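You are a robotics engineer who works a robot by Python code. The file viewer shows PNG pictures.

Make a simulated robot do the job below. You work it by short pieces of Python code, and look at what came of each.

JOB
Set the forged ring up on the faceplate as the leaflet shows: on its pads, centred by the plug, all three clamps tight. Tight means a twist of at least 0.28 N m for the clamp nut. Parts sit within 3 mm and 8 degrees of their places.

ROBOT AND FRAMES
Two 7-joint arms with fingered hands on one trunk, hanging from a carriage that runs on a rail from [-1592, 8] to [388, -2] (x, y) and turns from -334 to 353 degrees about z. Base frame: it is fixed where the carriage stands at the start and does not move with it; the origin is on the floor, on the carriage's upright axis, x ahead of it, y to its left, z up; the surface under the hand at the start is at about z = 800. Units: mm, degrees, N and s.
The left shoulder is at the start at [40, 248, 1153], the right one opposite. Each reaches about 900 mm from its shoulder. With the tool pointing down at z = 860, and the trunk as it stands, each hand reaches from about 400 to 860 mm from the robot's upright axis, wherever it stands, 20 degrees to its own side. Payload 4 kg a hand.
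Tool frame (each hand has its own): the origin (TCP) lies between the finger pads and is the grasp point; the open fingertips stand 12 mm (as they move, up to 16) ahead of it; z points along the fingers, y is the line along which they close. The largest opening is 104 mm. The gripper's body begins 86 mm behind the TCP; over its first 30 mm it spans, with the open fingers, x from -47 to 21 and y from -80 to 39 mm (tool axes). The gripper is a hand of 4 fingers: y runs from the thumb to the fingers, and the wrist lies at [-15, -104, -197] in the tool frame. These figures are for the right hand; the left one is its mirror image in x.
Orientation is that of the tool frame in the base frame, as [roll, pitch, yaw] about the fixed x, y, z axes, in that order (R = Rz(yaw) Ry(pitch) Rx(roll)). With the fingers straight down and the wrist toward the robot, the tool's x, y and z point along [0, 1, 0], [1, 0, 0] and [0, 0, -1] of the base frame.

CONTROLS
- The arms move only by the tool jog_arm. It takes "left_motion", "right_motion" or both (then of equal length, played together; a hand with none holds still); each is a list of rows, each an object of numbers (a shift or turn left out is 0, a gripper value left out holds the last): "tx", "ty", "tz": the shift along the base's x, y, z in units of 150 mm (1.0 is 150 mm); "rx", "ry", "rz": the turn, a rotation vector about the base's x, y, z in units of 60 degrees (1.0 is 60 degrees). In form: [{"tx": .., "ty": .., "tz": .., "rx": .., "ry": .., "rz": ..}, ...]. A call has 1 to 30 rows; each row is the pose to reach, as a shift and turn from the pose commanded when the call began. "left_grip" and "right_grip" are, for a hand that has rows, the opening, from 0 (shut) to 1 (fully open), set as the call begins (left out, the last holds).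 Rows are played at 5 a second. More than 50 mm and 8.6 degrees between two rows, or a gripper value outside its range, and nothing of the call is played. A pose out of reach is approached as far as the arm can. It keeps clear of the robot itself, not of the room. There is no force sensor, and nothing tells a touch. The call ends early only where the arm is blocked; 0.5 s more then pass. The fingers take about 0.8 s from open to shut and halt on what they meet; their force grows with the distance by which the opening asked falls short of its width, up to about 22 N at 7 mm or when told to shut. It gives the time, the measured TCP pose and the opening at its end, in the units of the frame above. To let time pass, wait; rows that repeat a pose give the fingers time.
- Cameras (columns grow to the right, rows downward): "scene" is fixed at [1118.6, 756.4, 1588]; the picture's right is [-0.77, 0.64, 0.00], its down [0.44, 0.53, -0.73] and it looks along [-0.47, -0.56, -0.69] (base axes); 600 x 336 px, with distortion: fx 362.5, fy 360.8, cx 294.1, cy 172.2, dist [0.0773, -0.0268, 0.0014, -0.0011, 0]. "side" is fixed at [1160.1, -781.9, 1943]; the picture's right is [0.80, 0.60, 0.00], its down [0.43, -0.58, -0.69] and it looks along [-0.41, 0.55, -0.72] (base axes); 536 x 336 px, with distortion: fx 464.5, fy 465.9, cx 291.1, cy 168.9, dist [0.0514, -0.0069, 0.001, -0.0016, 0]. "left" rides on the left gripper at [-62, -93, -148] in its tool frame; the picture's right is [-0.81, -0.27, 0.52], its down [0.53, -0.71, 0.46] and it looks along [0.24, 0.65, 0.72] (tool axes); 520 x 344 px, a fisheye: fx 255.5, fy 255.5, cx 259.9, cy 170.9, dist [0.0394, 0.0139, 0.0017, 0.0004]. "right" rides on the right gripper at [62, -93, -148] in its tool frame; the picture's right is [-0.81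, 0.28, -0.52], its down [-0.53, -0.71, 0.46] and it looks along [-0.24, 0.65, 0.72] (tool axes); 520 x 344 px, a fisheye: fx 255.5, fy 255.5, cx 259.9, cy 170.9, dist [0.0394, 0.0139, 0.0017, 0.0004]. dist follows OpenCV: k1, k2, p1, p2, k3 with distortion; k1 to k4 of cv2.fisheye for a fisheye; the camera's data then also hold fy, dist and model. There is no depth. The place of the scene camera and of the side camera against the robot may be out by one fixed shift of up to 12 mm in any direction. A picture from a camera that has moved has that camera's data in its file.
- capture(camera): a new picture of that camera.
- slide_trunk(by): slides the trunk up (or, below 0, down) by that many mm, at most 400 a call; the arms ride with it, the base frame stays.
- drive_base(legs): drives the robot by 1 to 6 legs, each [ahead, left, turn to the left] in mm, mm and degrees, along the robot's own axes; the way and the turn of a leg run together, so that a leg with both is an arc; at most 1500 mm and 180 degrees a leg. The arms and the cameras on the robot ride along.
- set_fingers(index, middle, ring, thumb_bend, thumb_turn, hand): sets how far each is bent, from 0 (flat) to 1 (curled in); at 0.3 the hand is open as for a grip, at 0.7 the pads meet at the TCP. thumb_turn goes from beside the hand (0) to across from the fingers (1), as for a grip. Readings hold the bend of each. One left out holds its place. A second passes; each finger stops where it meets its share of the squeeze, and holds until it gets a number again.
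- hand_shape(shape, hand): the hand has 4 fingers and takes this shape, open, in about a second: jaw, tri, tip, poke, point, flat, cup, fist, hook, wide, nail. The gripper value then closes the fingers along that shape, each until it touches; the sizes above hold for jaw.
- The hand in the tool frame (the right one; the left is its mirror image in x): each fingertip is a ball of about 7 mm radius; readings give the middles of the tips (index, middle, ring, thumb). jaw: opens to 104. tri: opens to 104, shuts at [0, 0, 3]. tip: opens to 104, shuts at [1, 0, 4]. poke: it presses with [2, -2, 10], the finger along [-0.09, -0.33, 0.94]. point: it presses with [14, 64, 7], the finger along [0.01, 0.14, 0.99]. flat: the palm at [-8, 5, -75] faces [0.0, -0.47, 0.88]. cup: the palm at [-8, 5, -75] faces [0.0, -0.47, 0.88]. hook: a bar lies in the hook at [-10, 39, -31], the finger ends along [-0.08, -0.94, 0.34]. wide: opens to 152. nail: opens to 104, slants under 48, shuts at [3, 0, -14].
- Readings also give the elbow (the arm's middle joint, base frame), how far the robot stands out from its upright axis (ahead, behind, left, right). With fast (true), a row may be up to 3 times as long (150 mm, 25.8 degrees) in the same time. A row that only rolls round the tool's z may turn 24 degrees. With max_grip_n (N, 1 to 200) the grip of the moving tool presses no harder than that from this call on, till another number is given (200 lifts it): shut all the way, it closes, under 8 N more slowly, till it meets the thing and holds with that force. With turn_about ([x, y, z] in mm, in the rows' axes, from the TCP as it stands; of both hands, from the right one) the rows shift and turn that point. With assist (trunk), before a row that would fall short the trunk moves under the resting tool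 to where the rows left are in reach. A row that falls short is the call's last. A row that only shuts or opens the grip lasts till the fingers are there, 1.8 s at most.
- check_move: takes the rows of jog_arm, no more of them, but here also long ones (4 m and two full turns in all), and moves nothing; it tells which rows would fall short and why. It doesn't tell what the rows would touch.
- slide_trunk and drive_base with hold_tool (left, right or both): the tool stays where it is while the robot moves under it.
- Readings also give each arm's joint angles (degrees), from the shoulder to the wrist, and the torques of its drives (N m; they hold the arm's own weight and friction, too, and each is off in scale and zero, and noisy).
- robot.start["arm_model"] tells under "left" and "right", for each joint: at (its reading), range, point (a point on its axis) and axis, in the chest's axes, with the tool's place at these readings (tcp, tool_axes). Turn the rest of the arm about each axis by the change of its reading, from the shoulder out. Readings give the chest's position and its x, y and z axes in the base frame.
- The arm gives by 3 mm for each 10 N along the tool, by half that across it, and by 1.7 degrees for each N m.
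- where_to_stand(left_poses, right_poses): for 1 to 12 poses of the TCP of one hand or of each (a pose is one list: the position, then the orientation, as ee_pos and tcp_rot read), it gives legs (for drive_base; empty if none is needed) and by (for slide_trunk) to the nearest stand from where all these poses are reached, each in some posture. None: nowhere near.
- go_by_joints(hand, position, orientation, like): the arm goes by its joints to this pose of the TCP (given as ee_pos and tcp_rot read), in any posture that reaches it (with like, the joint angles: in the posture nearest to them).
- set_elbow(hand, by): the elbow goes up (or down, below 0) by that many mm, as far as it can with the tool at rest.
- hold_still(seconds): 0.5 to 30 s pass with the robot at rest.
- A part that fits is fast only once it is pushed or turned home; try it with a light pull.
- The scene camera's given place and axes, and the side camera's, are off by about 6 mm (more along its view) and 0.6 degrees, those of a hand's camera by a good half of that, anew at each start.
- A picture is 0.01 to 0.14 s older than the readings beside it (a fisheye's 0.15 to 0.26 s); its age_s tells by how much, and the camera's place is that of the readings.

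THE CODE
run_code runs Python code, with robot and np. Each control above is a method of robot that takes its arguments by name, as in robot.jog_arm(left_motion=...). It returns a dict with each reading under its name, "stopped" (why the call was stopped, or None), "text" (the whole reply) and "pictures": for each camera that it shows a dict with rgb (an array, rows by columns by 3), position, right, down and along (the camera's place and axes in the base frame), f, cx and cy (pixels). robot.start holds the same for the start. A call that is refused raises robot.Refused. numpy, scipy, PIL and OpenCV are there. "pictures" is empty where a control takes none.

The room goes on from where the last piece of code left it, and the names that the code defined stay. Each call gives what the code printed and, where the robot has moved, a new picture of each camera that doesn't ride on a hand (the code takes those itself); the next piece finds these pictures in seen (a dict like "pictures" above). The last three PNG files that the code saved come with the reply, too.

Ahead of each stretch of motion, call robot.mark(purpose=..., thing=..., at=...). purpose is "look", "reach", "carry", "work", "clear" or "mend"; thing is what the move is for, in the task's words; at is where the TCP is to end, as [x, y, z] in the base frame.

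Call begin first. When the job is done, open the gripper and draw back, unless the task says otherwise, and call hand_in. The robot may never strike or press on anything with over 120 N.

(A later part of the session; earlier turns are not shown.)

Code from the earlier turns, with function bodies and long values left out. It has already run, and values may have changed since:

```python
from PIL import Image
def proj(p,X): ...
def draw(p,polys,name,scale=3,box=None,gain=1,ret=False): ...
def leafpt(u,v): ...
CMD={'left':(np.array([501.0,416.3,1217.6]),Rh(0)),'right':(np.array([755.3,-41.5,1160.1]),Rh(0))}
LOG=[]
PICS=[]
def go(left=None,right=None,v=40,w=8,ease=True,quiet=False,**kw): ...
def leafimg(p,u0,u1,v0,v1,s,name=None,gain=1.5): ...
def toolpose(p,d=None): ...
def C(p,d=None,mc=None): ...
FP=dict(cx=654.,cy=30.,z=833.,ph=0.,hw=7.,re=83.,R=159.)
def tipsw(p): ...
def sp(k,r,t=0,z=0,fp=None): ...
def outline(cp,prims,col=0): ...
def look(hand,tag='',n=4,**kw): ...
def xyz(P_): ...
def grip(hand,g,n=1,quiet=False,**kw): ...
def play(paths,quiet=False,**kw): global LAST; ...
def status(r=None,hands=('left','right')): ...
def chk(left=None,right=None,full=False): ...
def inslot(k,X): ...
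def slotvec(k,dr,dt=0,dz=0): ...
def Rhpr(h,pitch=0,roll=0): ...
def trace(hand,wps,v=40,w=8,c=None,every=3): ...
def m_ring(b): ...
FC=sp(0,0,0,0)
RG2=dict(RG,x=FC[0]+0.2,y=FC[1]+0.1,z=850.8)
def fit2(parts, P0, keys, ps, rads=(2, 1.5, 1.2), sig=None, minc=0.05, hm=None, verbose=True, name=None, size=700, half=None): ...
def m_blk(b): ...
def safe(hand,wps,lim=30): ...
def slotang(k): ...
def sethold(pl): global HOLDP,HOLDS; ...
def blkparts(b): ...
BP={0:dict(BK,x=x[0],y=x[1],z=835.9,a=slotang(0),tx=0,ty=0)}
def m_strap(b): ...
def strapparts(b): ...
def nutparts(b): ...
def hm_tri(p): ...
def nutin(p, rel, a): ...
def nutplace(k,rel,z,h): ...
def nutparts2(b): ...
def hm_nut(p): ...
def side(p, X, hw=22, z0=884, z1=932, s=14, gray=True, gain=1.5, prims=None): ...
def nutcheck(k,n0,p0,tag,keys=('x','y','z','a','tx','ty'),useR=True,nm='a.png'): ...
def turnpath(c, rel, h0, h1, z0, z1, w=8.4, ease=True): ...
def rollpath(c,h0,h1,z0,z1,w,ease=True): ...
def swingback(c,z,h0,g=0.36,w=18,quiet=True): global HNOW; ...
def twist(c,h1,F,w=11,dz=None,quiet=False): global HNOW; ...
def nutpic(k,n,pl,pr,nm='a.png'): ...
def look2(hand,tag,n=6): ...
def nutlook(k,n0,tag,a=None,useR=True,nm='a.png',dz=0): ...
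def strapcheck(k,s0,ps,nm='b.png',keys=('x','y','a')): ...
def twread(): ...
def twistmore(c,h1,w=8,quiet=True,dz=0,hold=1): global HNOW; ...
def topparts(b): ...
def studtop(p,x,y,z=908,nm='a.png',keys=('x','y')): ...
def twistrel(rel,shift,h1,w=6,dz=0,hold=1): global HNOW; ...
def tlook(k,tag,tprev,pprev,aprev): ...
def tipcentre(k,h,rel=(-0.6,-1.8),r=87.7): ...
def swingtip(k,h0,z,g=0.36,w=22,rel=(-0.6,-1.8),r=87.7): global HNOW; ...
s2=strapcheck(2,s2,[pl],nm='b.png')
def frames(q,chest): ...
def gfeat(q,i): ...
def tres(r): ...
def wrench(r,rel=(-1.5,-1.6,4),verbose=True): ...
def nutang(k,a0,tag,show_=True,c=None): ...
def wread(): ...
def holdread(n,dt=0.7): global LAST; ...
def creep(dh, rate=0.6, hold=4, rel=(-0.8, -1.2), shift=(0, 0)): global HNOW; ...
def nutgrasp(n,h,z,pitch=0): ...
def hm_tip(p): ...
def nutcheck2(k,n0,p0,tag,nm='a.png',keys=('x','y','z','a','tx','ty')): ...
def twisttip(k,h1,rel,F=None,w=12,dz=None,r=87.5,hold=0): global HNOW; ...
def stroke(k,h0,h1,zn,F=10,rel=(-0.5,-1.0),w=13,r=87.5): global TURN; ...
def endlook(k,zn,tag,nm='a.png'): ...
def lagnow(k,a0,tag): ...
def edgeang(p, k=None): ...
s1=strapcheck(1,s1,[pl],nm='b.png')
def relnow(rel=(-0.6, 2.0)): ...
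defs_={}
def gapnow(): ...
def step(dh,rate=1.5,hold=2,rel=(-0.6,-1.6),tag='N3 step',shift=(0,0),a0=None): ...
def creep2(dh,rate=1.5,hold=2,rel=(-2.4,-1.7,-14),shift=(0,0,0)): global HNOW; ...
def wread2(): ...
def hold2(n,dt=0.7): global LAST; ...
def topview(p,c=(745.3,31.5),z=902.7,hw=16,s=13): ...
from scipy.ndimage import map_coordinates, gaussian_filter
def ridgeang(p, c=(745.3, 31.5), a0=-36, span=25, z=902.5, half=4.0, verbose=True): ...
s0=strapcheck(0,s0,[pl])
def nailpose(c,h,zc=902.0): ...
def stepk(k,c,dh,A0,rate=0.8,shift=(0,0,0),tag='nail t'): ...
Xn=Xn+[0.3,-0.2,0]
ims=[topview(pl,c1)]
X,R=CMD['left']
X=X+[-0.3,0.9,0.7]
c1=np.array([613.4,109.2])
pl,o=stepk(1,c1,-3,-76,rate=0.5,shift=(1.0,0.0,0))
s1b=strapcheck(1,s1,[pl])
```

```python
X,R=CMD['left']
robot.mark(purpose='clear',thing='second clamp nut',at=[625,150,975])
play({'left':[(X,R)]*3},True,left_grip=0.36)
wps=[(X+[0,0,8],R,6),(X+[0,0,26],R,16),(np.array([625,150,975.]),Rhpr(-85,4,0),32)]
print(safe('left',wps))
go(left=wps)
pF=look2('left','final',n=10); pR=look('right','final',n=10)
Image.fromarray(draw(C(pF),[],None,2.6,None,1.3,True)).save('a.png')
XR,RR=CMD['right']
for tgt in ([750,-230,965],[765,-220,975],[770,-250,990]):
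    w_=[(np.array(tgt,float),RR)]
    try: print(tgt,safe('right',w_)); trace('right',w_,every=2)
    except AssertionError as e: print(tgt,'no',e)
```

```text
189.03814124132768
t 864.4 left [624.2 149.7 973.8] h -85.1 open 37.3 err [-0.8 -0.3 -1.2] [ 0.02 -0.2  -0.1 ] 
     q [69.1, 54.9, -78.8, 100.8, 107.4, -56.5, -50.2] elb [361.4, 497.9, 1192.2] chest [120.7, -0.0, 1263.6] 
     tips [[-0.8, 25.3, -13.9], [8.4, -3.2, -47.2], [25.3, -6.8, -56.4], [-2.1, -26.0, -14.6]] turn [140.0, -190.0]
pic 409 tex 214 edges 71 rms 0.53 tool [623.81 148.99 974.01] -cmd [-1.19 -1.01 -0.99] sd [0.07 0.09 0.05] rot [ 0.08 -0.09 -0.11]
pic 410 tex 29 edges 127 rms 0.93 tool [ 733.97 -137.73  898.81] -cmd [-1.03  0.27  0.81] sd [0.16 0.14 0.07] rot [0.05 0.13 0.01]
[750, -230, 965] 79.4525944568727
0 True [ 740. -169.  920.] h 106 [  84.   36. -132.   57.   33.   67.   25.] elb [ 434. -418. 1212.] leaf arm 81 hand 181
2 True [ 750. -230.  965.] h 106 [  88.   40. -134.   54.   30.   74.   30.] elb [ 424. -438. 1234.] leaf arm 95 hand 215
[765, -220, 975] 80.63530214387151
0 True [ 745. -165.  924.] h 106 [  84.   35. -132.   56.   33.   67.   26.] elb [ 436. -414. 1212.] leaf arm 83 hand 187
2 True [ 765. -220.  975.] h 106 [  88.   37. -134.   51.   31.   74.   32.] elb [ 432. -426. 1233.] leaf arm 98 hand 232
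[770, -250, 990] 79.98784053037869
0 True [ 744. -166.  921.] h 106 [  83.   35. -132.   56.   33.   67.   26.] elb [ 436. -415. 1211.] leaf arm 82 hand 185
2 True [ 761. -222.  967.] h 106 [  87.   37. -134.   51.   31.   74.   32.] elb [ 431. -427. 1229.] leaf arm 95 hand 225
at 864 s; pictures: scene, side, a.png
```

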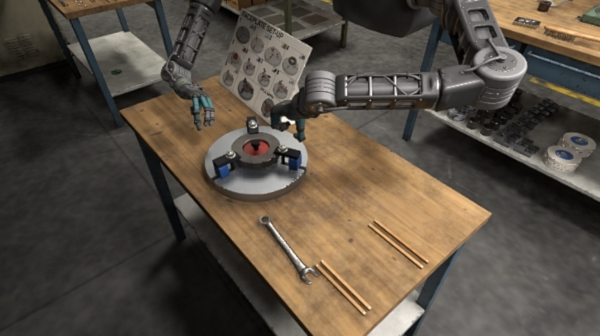

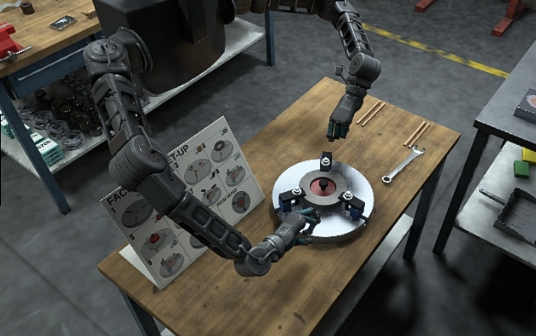

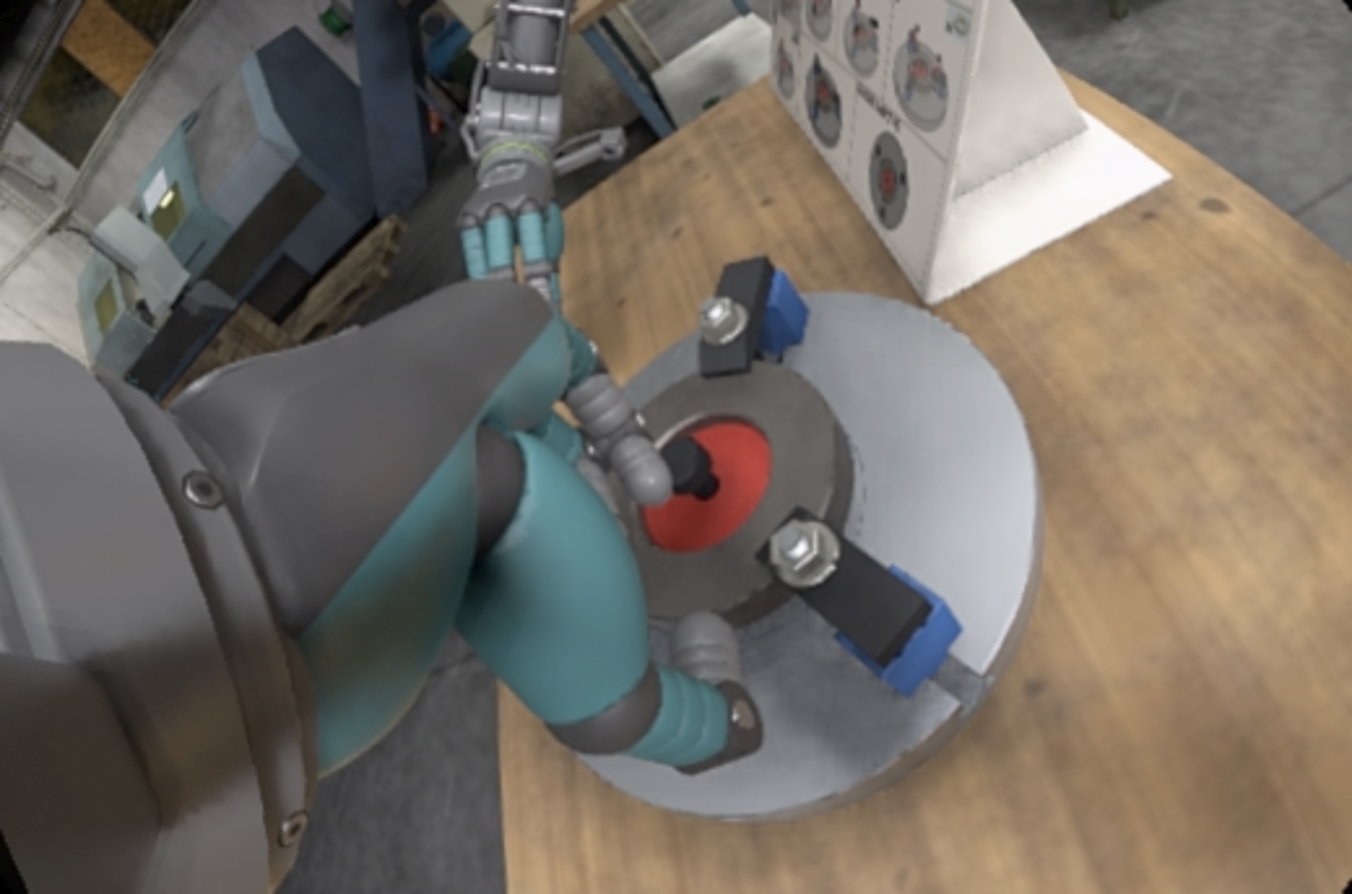

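```python
sethold(pF)
views={0:[PICS[367],PICS[362],PICS[399]],1:[pF,PICS[408]],2:[pF,pR]}
for k in (0,1,2):
    b=fit2(blkparts,dict(BP[k],zmin=836.5),['x','y','a'],views[k],rads=(2.5,1.5,1.2),verbose=False)
    print('block',k,'r,t',inslot(k,xyz(b))[:2],'was',inslot(k,xyz(BP[k]))[:2],'yaw %.1f'%((b['a']-slotang(k)+90)%180-90))
for k,s_0,ps_ in ((1,s1,[pF]),(2,s2,[pF,pR]),(0,s0,[PICS[399],pR])):
    s=fit2(strapparts,s_0,['x','y','a'],ps_,rads=(2.5,1.5,1.2),verbose=False); print('strap',k,'r,t',inslot(k,xyz(s))[:2],'yaw %.1f'%((s['a']-slotang(k)+90)%180-90))
prims=m_ring(RG2)+sum([m_blk(BP[k]) for k in BP],[])
a=draw(C(pF),outline(C(pF),prims),None,5,(200,85,410,320),1.5,True)
b=draw(C(pR),outline(C(pR),prims),None,5,(40,30,280,265),1.7,True)
Image.fromarray(a).save('a.png'); Image.fromarray(b).save('b.png')
```

```text
block 0 r,t [123.88   0.14] was [124.3  -0. ] yaw 0.4
block 1 r,t [126.28  -0.02] was [124.76   0.08] yaw -1.1
block 2 r,t [127.27   0.47] was [124.69   0.22] yaw -3.6
strap 1 r,t [88.26  0.84] yaw -2.2
strap 2 r,t [88.96  0.01] yaw 0.4
strap 0 r,t [87.92 -0.5 ] yaw -2.4
at 864 s; pictures: a.png, b.png
```

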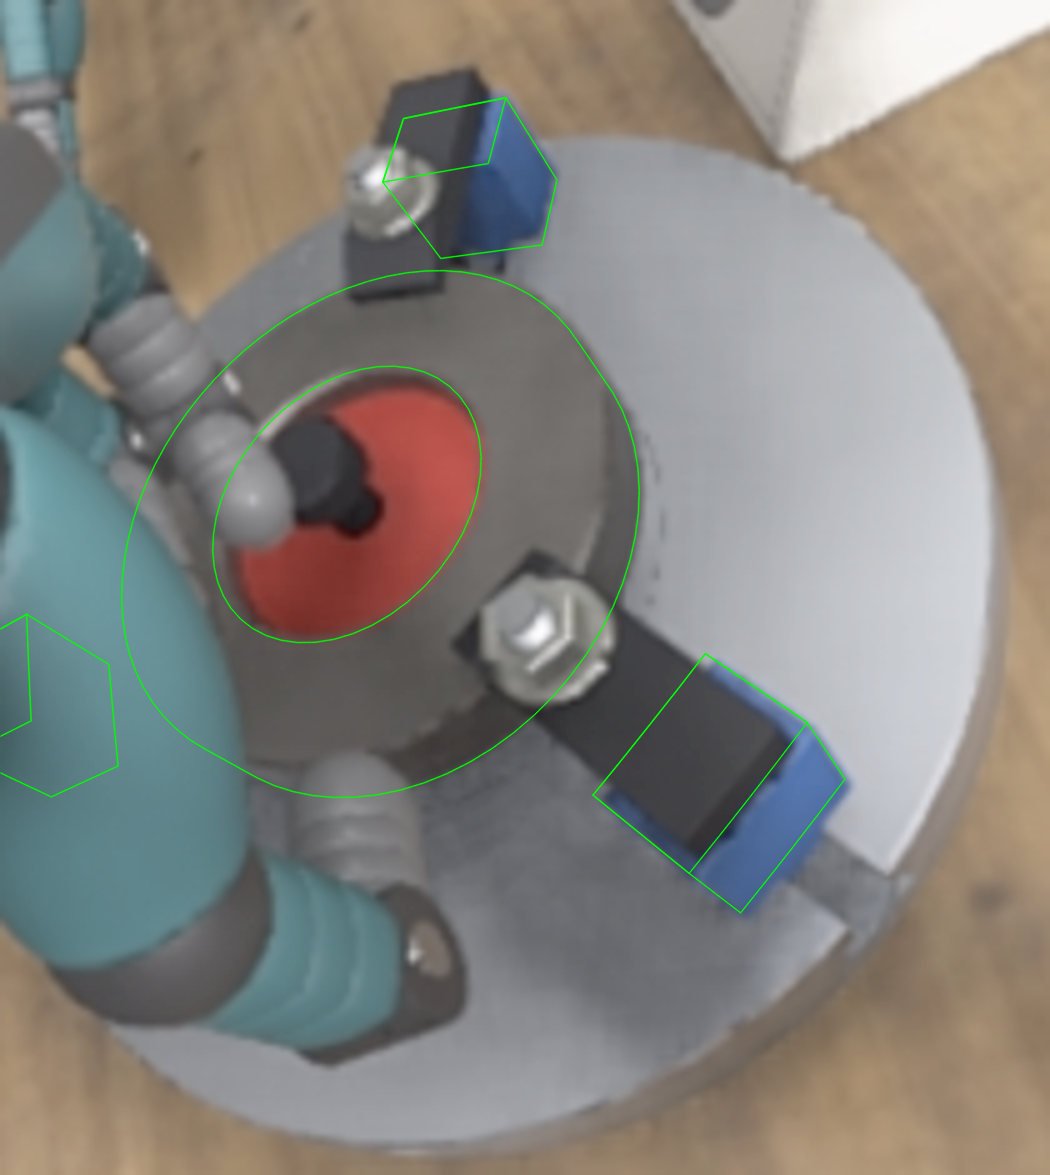

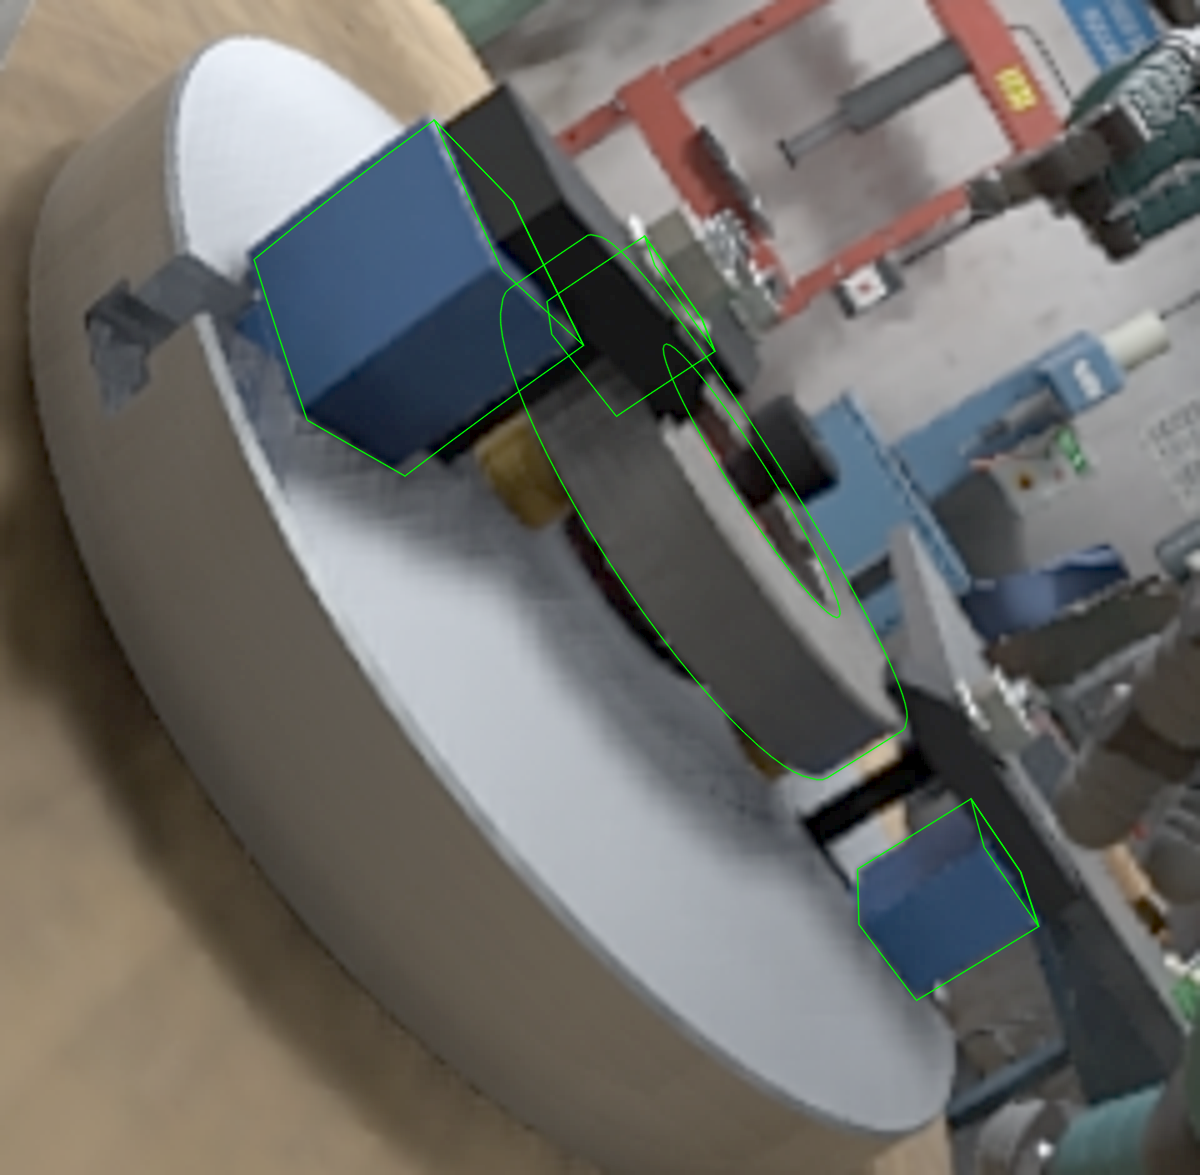

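```python
ids=[p['id'] for p in PICS if p['cam']=='right' and 'cmd' in p and np.allclose(p['cmd'][0],CMD['right'][0],atol=0.5) and 'd' in p and np.any(p['d']!=0)]
print([(i,PICS[i]['tag']) for i in ids[:6]])
for i in ids[:3]+ids[len(ids)//3::8]+ids[-2:]:
    b=fit2(blkparts,dict(BP[2],zmin=836.5),['x','y'],[PICS[i]],rads=(2.5,1.5,1.2),verbose=False); print(i,PICS[i]['tag'],'block2 r,t',inslot(2,xyz(b))[:2],np.round(toolpose(PICS[i])[0],1))
print([(p['id'],p['tag']) for p in PICS[150:200] if p['cam']=='left'])
for k,idl in ((2,[400,402,404,299,294,277]),(1,[405,408,409,337,333])):
    for i in idl:
        try:
            b=fit2(blkparts,dict(BP[k],zmin=836.5),['x','y'],[PICS[i]],rads=(2.5,1.5,1.2),verbose=False); print(i,PICS[i]['tag'],'block',k,inslot(k,xyz(b))[:2])
        except Exception as e: print(i,'fail',e)
```

```text
[(146, 'obs'), (151, 'B3 over slot'), (153, 'B3 entering'), (155, 'B3 placed'), (159, 'B2 over slot'), (161, 'B2 down')]
146 obs block2 r,t [127.37   2.01] [ 734.1 -137.9  898.5]
151 B3 over slot block2 r,t [120.61  -2.66] [ 733.7 -137.2  898.6]
153 B3 entering block2 r,t [110.8  -10.92] [ 733.6 -137.2  898.6]
237 W3 released block2 r,t [123.1   -1.03] [ 733.8 -137.5  898.9]
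260 N1 back block2 r,t [123.58  -0.63] [ 733.7 -137.8  898.9]
284 N1 t185 block2 r,t [123.42  -0.62] [ 734.2 -138.2  899. ]
318 N2 stroke5 block2 r,t [122.28  -2.21] [ 734.3 -137.9  898.8]
351 N3 s1 block2 r,t [124.21  -0.5 ] [ 734.4 -137.6  899. ]
368 N3 open block2 r,t [124.54  -0.27] [ 734.  -137.8  898.9]
390 N3 nail full block2 r,t [125.49  -1.05] [ 733.9 -137.4  898.8]
401 N1 nail around block2 r,t [125.61  -0.79] [ 734.  -137.7  898.7]
410 final block2 r,t [125.89  -0.64] [ 734.  -137.7  898.8]
[(150, 'B3 over slot'), (152, 'B3 entering'), (154, 'over B2'), (156, 'B2 around'), (157, 'B2 gripped'), (158, 'B2 over slot'), (160, 'B2 down'), (162, 'over B1'), (164, 'B1 around'), (165, 'B1 gripped'), (166, 'B1 over slot'), (168, 'B1 down'), (169, 'over S3'), (170, 'S3 gripped'), (171, 'S3 over stud'), (173, 'S3 on stud'), (175, 'S3 down'), (177, 'S3 released'), (178, 'over S2'), (179, 'S2 gripped'), (180, 'S2 over stud'), (182, 'S2 on stud'), (184, 'S2 down'), (186, 'S2 released'), (188, 'over S1'), (189, 'S1 gripped'), (190, 'S1 over stud'), (192, 'S1 on stud'), (194, 'S1 down'), (196, 'S1 released'), (197, 'over W1'), (198, 'W1 around'), (199, 'W1 gripped')]
400 N1 nail around block 2 [126.8    0.71]
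402 nail t block 2 [126.69   0.64]
404 nail t block 2 [126.73   0.62]
299 N1 released2 block 2 [124.1    0.22]
294 N1 after twist block 2 [124.02   0.46]
277 N1 tip over block 2 [123.33  -0.84]
405 N2 nail around block 1 [126.34  -0.25]
408 nail t block 1 [126.29  -0.11]
409 final block 1 [126.81  -0.1 ]
337 nut1 released block 1 [125.57  -0.2 ]
333 N2 released block 1 [125.58  -0.17]
at 864 s; pictures: none, as the robot has not moved
```

```python
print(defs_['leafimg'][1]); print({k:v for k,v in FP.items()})
for i in (11,12,16):
    cp=C(PICS[i]); uv=proj(cp,[leafpt(1140,880),leafpt(1255,880),leafpt(1140,995)]); print(i,uv.round(1).tolist(),np.round(cp['position']))
leafimg(C(PICS[16]),960,1320,720,1040,4,'a.png',1.8)
leafimg(C(PICS[16]),330,1430,380,1050,1.3,'b.png',1.8)
```

```text
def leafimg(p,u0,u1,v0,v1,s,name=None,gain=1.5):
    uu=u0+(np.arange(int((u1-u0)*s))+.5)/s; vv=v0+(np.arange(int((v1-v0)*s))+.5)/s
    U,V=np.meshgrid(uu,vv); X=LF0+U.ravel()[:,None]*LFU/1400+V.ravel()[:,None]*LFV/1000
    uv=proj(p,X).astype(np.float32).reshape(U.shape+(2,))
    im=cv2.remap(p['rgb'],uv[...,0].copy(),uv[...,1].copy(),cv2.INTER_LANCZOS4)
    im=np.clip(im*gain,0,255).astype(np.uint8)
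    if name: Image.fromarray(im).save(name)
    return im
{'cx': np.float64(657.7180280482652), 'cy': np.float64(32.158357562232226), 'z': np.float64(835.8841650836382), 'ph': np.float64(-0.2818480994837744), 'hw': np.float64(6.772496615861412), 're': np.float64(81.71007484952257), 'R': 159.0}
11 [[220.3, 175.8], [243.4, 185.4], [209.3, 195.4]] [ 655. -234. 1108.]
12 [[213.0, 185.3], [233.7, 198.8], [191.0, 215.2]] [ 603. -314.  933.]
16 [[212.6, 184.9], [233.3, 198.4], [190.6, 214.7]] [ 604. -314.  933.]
at 864 s; pictures: a.png, b.png
```

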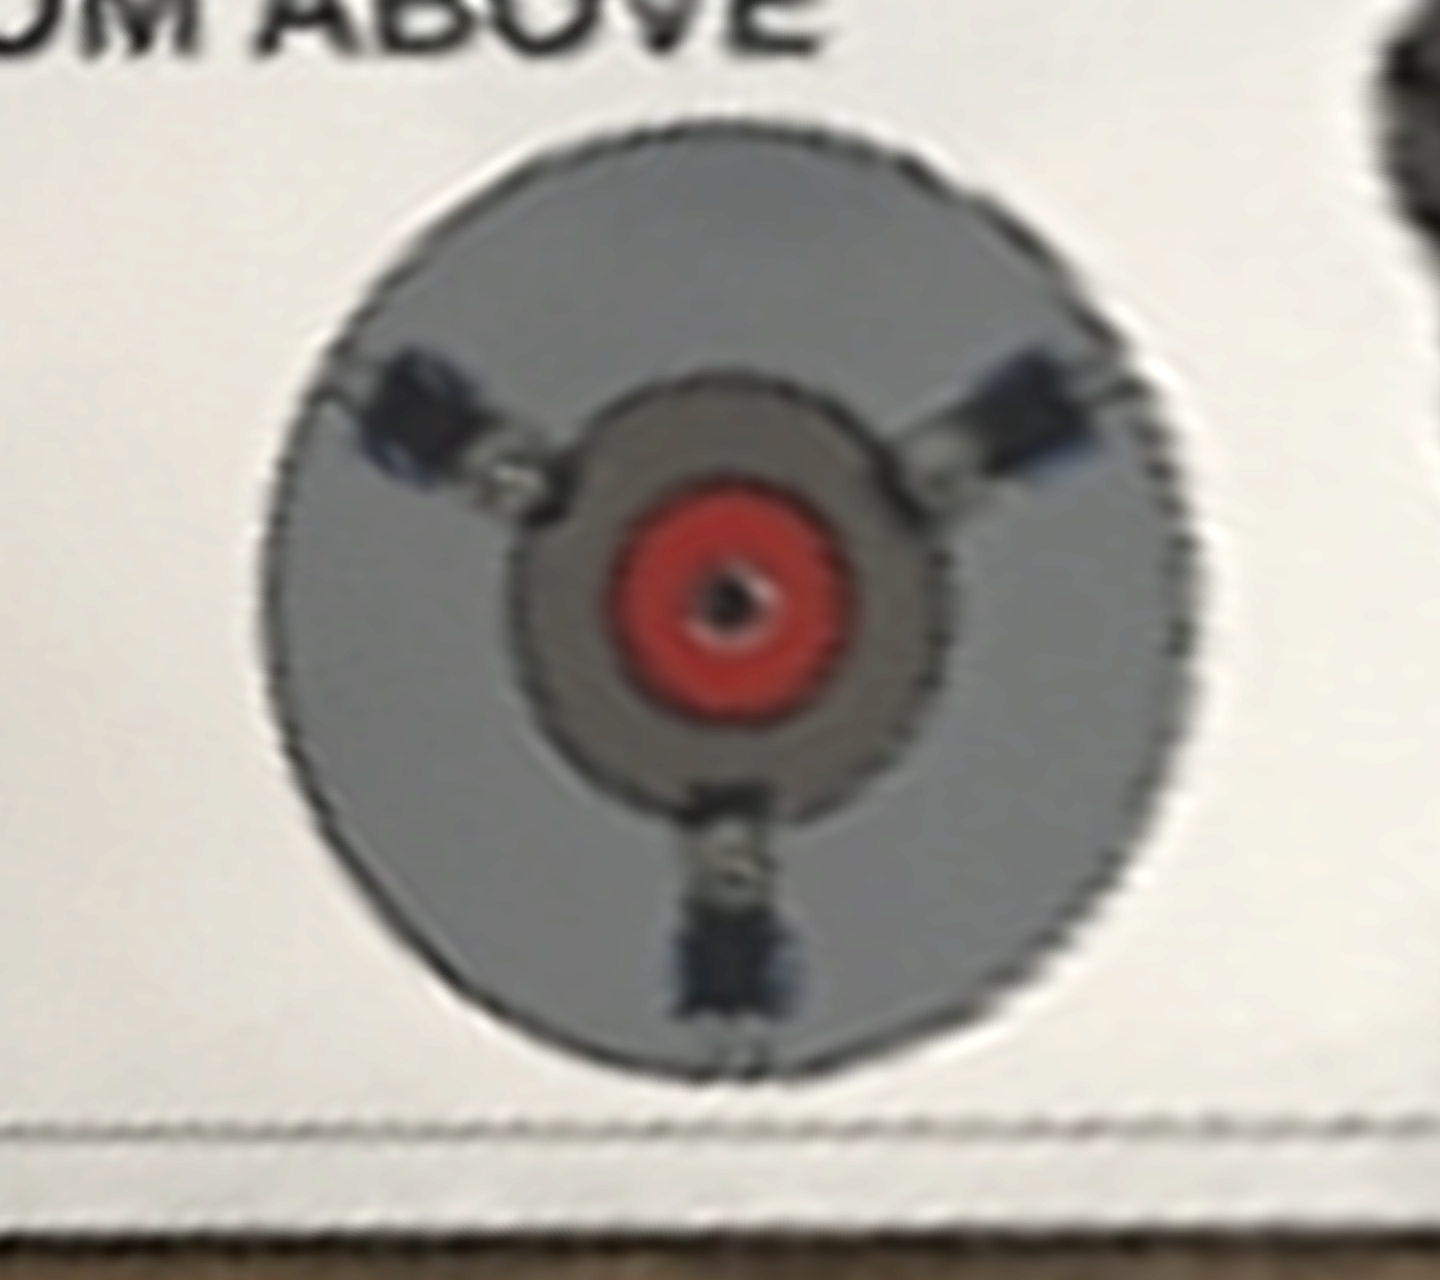

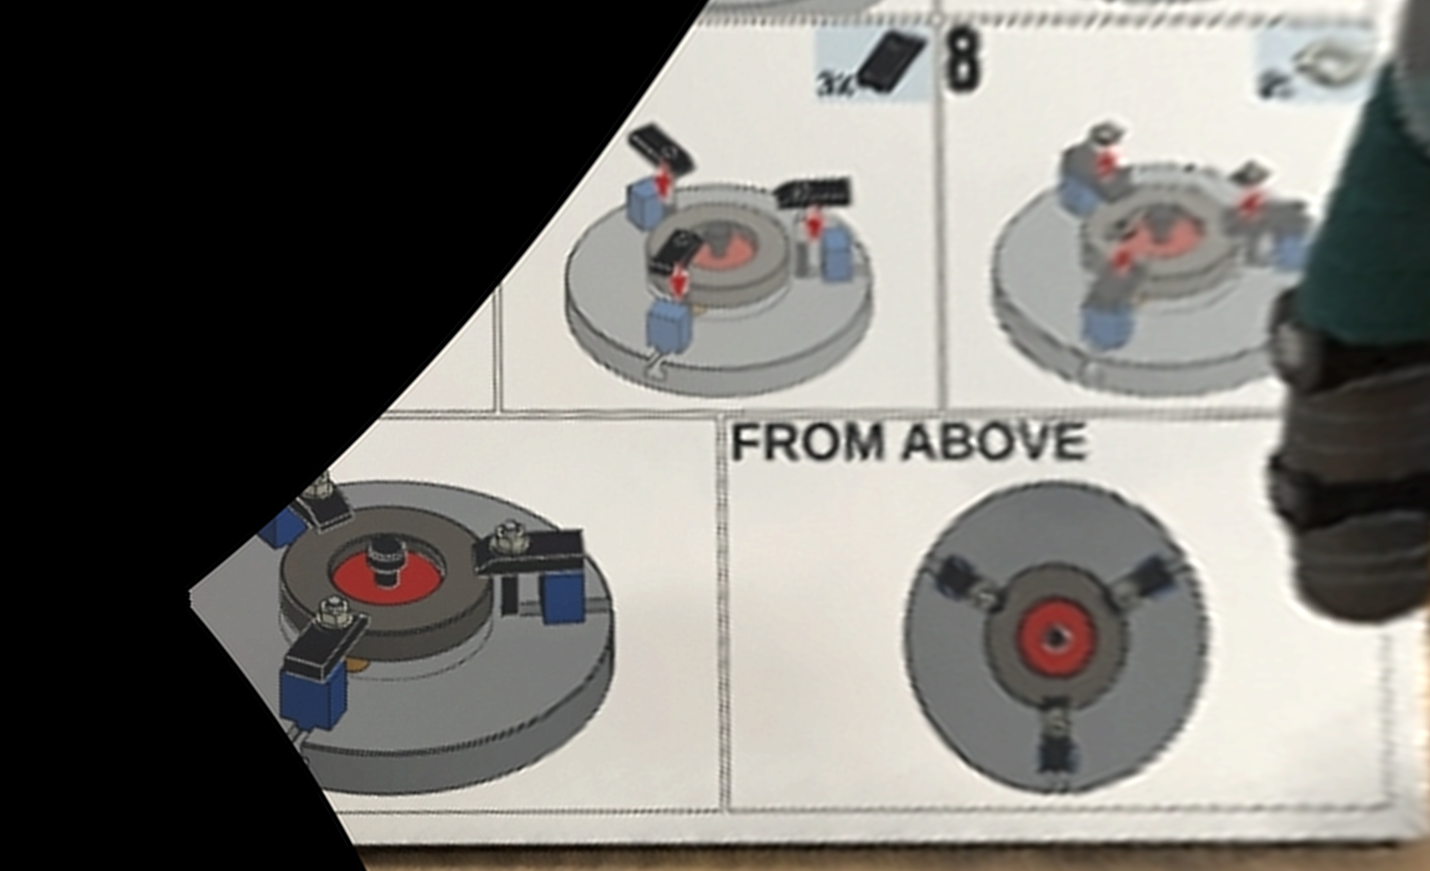

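```python
import copy
from scipy.optimize import least_squares
ref=PICS[368]; cpr=C(ref)
def edgeprof(p,A_,B_,n_,ch,cp=None,off=np.arange(-6,6.01,0.1)):
    cp=cp or cpr; ts=np.linspace(0,1,25); Pw=A_[None,None]+(B_-A_)[None,None]*ts[None,:,None]+off[:,None,None]*n_[None,None]
    uv=proj(cp,Pw.reshape(-1,3)); g=p['rgb'].astype(float)@np.array(ch); return off,map_coordinates(g,[uv[:,1],uv[:,0]],order=3).reshape(len(off),-1).mean(1)
def mid(off,I):
    g=np.abs(np.gradient(I)); j=g[12:-12].argmax()+12; w=g[j-10:j+11]**2; return (off[j-10:j+11]*w).sum()/w.sum()
er=slotvec(2,1,0,0); ez=np.array([0,0,1.])
Tt={}
for L in LOG: Tt[tuple(np.round(L['cmd']['left'][0],2))]=L['r']['time_s']
for i in [j for j in ids if j>=161][::3]+ids[-2:]:
    p=PICS[i]; o=[]
    for t_ in (18.75,-18.75):
        o.append(mid(*edgeprof(p,sp(2,138.3,t_,842),sp(2,138.3,t_,870),er,[-1,0,1] if False else [0.33,0.33,0.33])))
    # static reference: plate rim on the left and the strap's heel
    rim=mid(*edgeprof(p,sp(2,159,0,0)*0+np.r_[FC[:2]+159*np.array([np.cos(np.radians(195)),np.sin(np.radians(195))]),812],np.r_[FC[:2]+159*np.array([np.cos(np.radians(195)),np.sin(np.radians(195))]),830],np.array([np.cos(np.radians(195)),np.sin(np.radians(195)),0]),[.33,.33,.33]))
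    heel=mid(*edgeprof(p,sp(2,139.4,-14.8,878),sp(2,139.4,-14.8,887),er,[.33,.33,.33]))
    print(i,p['tag'][:16].ljust(16),'t',Tt.get(tuple(np.round(PICS[i-1]['cmd'][0],2))) if PICS[i-1]['cam']=='left' else '', 'block edges %.2f %.2f'%tuple(o),'heel %.2f'%heel,'rim %.2f'%rim)
ims=[]
for i,k in ((404,2),(400,2),(408,1),(409,1)):
    p=PICS[i]; cp=C(p); b=dict(BP[k]); x=sp(k,124.5,0,835.9); b.update(x=x[0],y=x[1],z=835.9,a=slotang(k),tx=0,ty=0)
    c=np.round(proj(cp,np.array([sp(k,128,0,862)]))[0]).astype(int); ims.append(draw(cp,outline(cp,m_blk(b)),None,6,(c[0]-50,c[1]-50,c[0]+50,c[1]+50),1.7,True))
Image.fromarray(np.vstack([np.hstack(ims[:2]),np.hstack(ims[2:])])).save('a.png')
```

```text
161 B2 down          t 251.9 block edges 0.39 -0.26 heel -3.48 rim 3.88
172 S3 over stud     t 277.7 block edges 0.22 -0.10 heel 0.38 rim 2.01
181 S2 over stud     t 294.4 block edges 0.08 -0.19 heel 0.34 rim 1.90
187 S2 released      t 300.1 block edges 0.31 0.01 heel 1.01 rim 2.11
195 S1 down          t 315.0 block edges 0.11 -0.19 heel 0.80 rim 1.69
210 W2 over stud     t 350.1 block edges 0.41 0.09 heel 1.06 rim 2.22
233 W3 on stud       t 388.4 block edges 0.38 0.01 heel 1.02 rim 2.09
246 N1 over stud     t 406.8 block edges 0.20 -0.11 heel 0.88 rim 1.79
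252 N1 pressed2      t 411.1 block edges 0.37 0.02 heel 1.01 rim 4.26
258 N1 turn210       t 419.2 block edges 0.31 -0.02 heel 1.33 rim 2.06
265 N1 stroke3       t 438.8 block edges 0.37 0.05 heel 2.05 rim 2.17
271 N1 stroke6a      t 465.8 block edges 1.43 1.00 heel 3.54 rim 2.98
284 N1 t185          t 500.2 block edges 0.28 -0.17 heel 1.52 rim 2.00
308 N2 at thread     t 558.2 block edges 1.51 0.85 heel 2.57 rim 2.50
314 N2 stroke3       t 583.2 block edges 1.50 0.79 heel 2.55 rim 2.18
320 N2 stroke6       t 613.3 block edges 1.43 1.00 heel 2.68 rim 2.75
343 for stud0        t 691.6 block edges 0.94 0.63 heel 2.16 rim 2.15
349 N3 seated on thr t 698.9 block edges 1.29 0.97 heel 2.42 rim 2.58
355 N3 s             t 720.3 block edges 2.42 2.02 heel 3.47 rim 3.43
361 N3 s             t 746.7 block edges 2.19 1.77 heel 3.19 rim 3.26
368 N3 open          t 770.1 block edges 1.31 0.96 heel 2.13 rim 2.25
375 N3 light pinch   t 780.3 block edges 2.32 1.95 heel 1.72 rim 2.09
386 N3 nail around   t 800.3 block edges 2.86 2.45 heel 1.29 rim 2.08
401 N1 nail around   t 829.0 block edges 2.77 2.41 heel 1.18 rim 2.16
401 N1 nail around   t 829.0 block edges 2.77 2.41 heel 1.18 rim 2.16
410 final            t 864.4 block edges 3.02 2.56 heel 1.29 rim 2.17
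at 864 s; pictures: a.png
```

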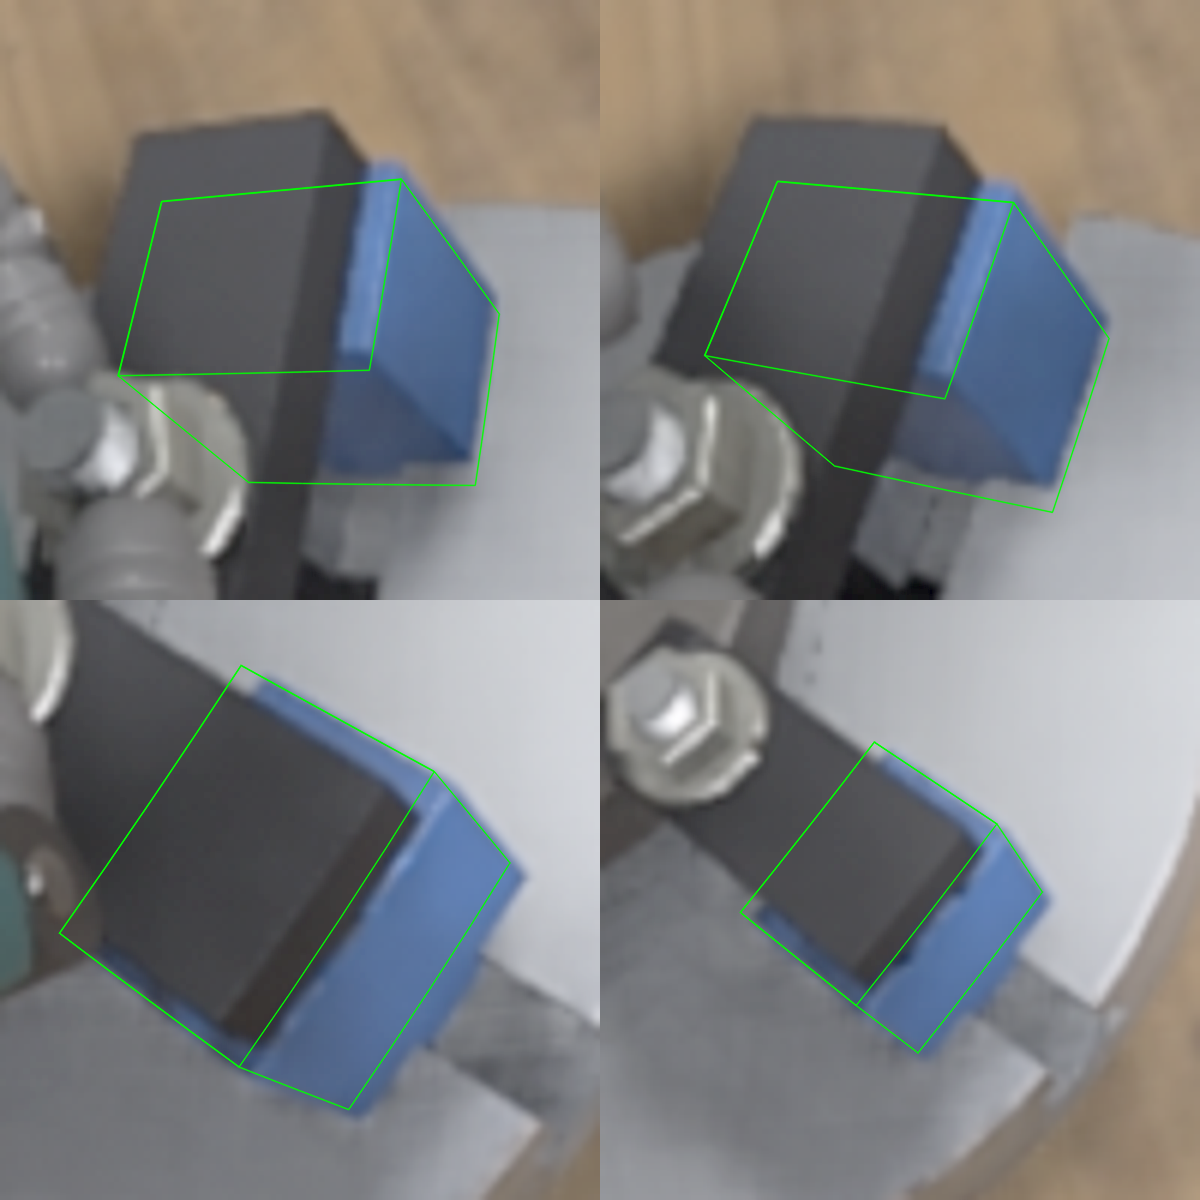

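```python
def beak(k,r,z=854.5,t=0):
    if k==1: R=Rhpr(slotang(1)-180,52,0)
    else: R=Rhpr(slotang(2)-360,-45,0)
    return sp(k,r,t,z),R
print(slotang(1),slotang(2))
for k in (1,2):
    X,R=beak(k,155); print(k,X,'tips',np.round(X+R@np.array([-1,7.5,4]),1),np.round(X+R@np.array([0,-8,3]),1),'wrist',np.round(X+R@np.array([15,-104,-197])),'cam',np.round(X+R@np.array([-62,-93,-148])))
X1,R1=beak(1,163); X2,R2=beak(2,164)
w1=[(np.array([580,195,930.]),Rhpr(-66,36,0)),(beak(1,172,868)[0],R1),(X1,R1)]
w1b=w1+[beak(1,142)]
w2=[(beak(1,172,868)[0],R1),(np.array([570,160,950.]),Rhpr(-70,30,0)),(np.array([570,-40,960.]),Rhpr(-108,-25,0)),(beak(2,178,915)[0],R2),(beak(2,170,866)[0],R2),(X2,R2),beak(2,142)]
print(chk(left=w1b+w2)); trace('left',w1b+w2,every=3)
```

```text
119.71815190051622 -120.28184809948375
1 [580.88 166.77 854.5 ] tips [583.9 159.5 857.9] [579.6 169.  846.3] wrist [485. 365. 894.] cam [441. 287. 872.]
2 [ 579.56 -101.69  854.5 ] tips [ 577.4 -103.3  846.4] [583.5 -95.  858. ] wrist [ 559. -166. 1067.] cam [ 506. -104. 1025.]
every row is in reach
0 True [615. 160. 965.] h -81 [ 64.  60. -77. 104. 112. -49. -54.] elb [ 331.  516. 1187.] leaf arm 358 hand 256
3 True [586. 189. 936.] h -69 [ 38.  72. -64. 109. 146. -30. -90.] elb [ 248.  548. 1171.] leaf arm 358 hand 265
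6 True [575. 178. 862.] h -60 [  -2.   52.  -31.   96.  161.  -40. -123.] elb [ 180.  493. 1049.] leaf arm 358 hand 241
9 True [571. 171. 907.] h -65 [   9.   64.  -40.  107.  153.  -30. -107.] elb [ 209.  531. 1110.] leaf arm 358 hand 240
12 True [570. 126. 952.] h -77 [ 50.  66. -71. 115. 111. -33. -55.] elb [ 289.  532. 1168.] leaf arm 350 hand 206
15 True [570.  54. 955.] h -90 [ 66.  47. -80. 111.  88. -53. -34.] elb [ 387.  463. 1169.] leaf arm 276 hand 146
18 True [570. -18. 959.] h -103 [ 76.  22. -87.  97.  85. -73. -31.] elb [ 464.  344. 1191.] leaf arm 225 hand 113
21 True [569. -98. 928.] h -116 [ 80.  -4. -97.  76.  80. -83. -35.] elb [ 476.  196. 1202.] leaf arm 164 hand 82
24 True [586. -90. 854.] h -120 [  75.   -9. -104.   65.   75.  -79.  -42.] elb [ 463.  166. 1173.] leaf arm 130 hand 56
at 864 s; pictures: scene, side
```

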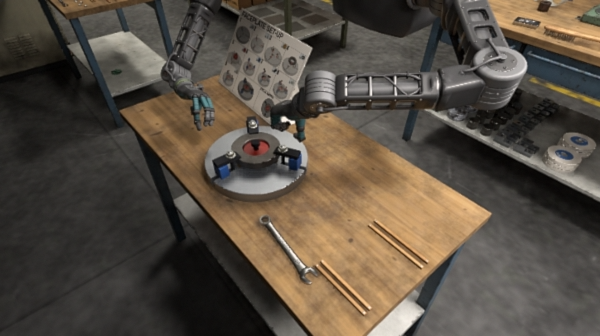

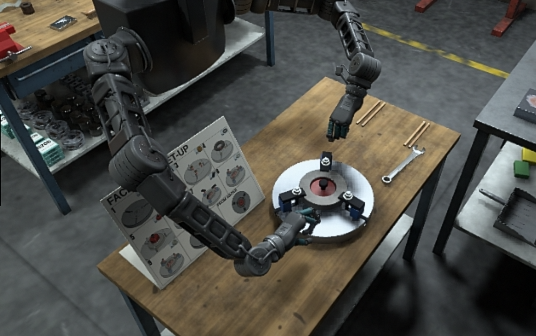

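```python
robot.mark(purpose='mend',thing='block under the second clamp',at=beak(1,150)[0].tolist())
LAST=robot.hand_shape(shape='tip',hand='left')
w1=[(np.array([578,195,930.]),Rhpr(-66,36,0),25),(beak(1,174,868)[0],R1,18),(X1,R1,8)]
go(left=w1,w=5.5,left_grip=0.0,max_grip_n=12)
pl=look2('left','blk1 pre',n=8)
def blkr(k,ps,r0,nm='a.png'):
    x=sp(k,r0,0,835.9); b0=dict(BP[k],x=x[0],y=x[1],z=835.9,a=slotang(k),tx=0,ty=0,zmin=836.5)
    b=fit2(blkparts,b0,['x','y'],ps,rads=(2.5,1.5,1.2),verbose=False,name=nm,size=600); print('block',k,'r,t',inslot(k,xyz(b))[:2]); return b
b=blkr(1,[pl],126.5); print('tips r,t,z',[inslot(1,t) for t in tipsw(pl)[[0,3]]])
Image.fromarray(draw(C(pl),outline(C(pl),m_blk(b)),None,2.5,None,1.4,True)).save('b.png')
```

```text
t 869.4 left [575.2 180.7 862.2] h -61.0 open 47.9 err [-1.71  6.98  7.7 ] [-1.68 -1.3  -0.32] 
     q [-4.2, 47.6, -25.7, 94.2, 156.1, -43.6, -121.0] elb [173.3, 480.0, 1033.2] chest [119.8, 1.1, 1264.3] 
     tips [[-0.5, 37.8, 2.8], [8.8, -2.4, -51.8], [24.6, -6.4, -59.8], [-1.2, -21.8, 1.8]] turn [120.0, -90.0]
pic 411 tex 13 edges 34 rms 1.01 tool [575.91 175.45 857.15] -cmd [-1.    1.73  2.65] sd [0.2  0.31 0.24] rot [-0.91 -0.66 -0.65]
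block 1 r,t [126.71  -0.47]
tips r,t,z [array([140.08,   0.86, 885.7 ]), array([176.66,   1.04, 838.63])]
at 872 s; pictures: scene, side, a.png, b.png
```

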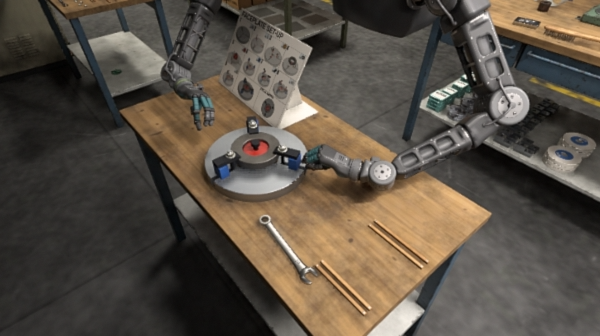

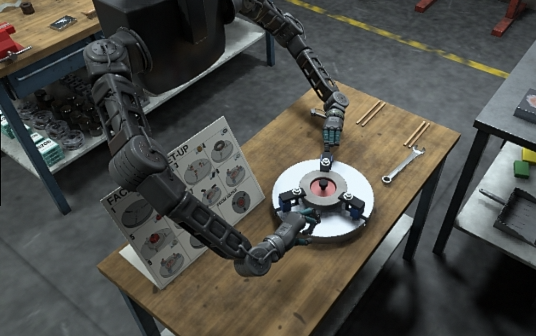

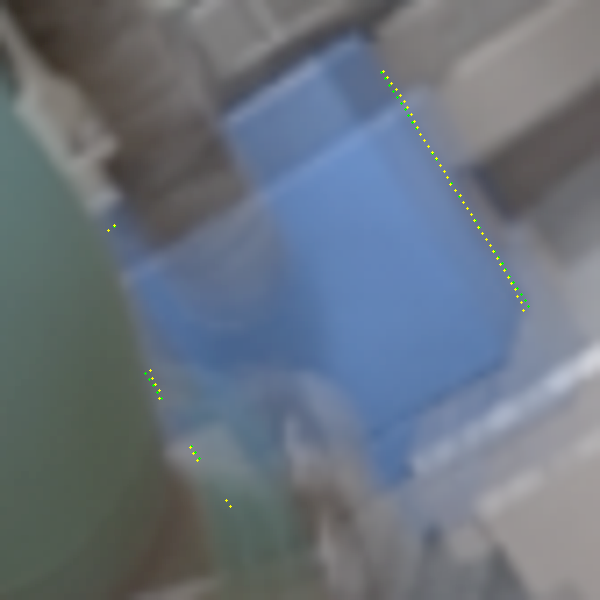

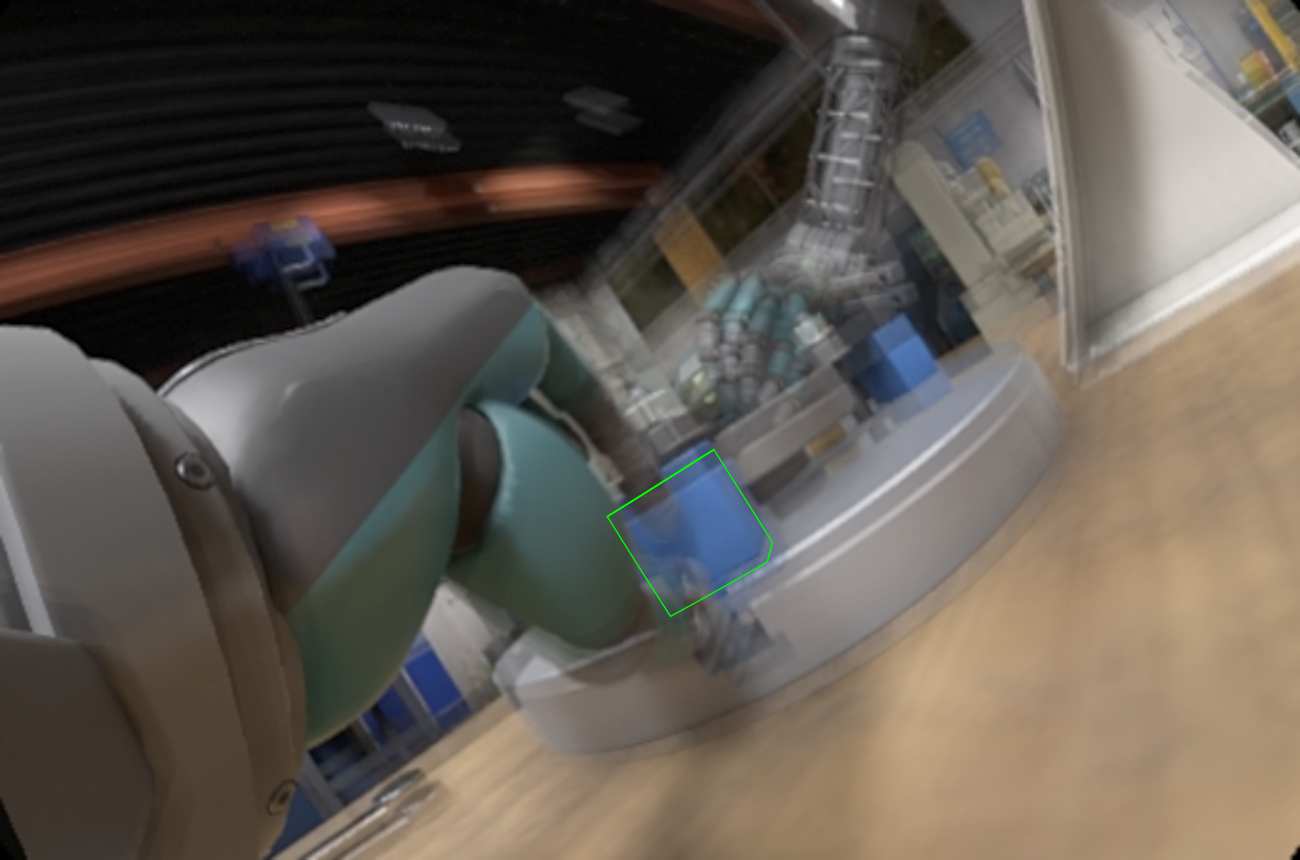

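```python
LAST=robot.hold_still(seconds=0.5); status(hands=['left'])
pl=look2('left','blk1 pre2',n=8)
b=blkr(1,[pl],126.5); print('tips r,t,z',[inslot(1,t) for t in tipsw(pl)[[0,3]]])
s1c=fit2(strapparts,s1b,['x','y'],[pl],rads=(2.5,1.5,1.2),verbose=False); print('strap',inslot(1,xyz(s1c)))
Image.fromarray(draw(C(pl),outline(C(pl),m_blk(b)+m_strap(s1b)),None,7,(190,120,370,280),1.4,True)).save('b.png')
```

```text
t 872.3 left [575.6 173.8 855.3] h -60.5 open 0.0 err [-1.31  0.08  0.8 ] [ 0.14 -0.04 -0.12] 
     q [-3.2, 48.0, -27.5, 94.5, 154.7, -41.3, -119.7] elb [175.2, 478.8, 1035.6] chest [120.5, -0.9, 1263.2] 
     tips [[-1.3, 5.8, 4.9], [9.2, -3.0, -48.0], [24.4, -7.2, -54.7], [-0.8, -5.3, 3.2]] turn None
pic 412 tex 88 edges 45 rms 0.65 tool [576.27 174.2  854.5 ] -cmd [-0.64  0.48 -0.  ] sd [0.06 0.09 0.04] rot [ 0.06 -0.04 -0.25]
block 1 r,t [120.31  -0.91]
tips r,t,z [array([156.31,   1.66, 856.05]), array([164.48,   1.11, 848.35])]
strap [ 89.19   0.52 876.  ]
at 872 s; pictures: scene, side, a.png, b.png
```

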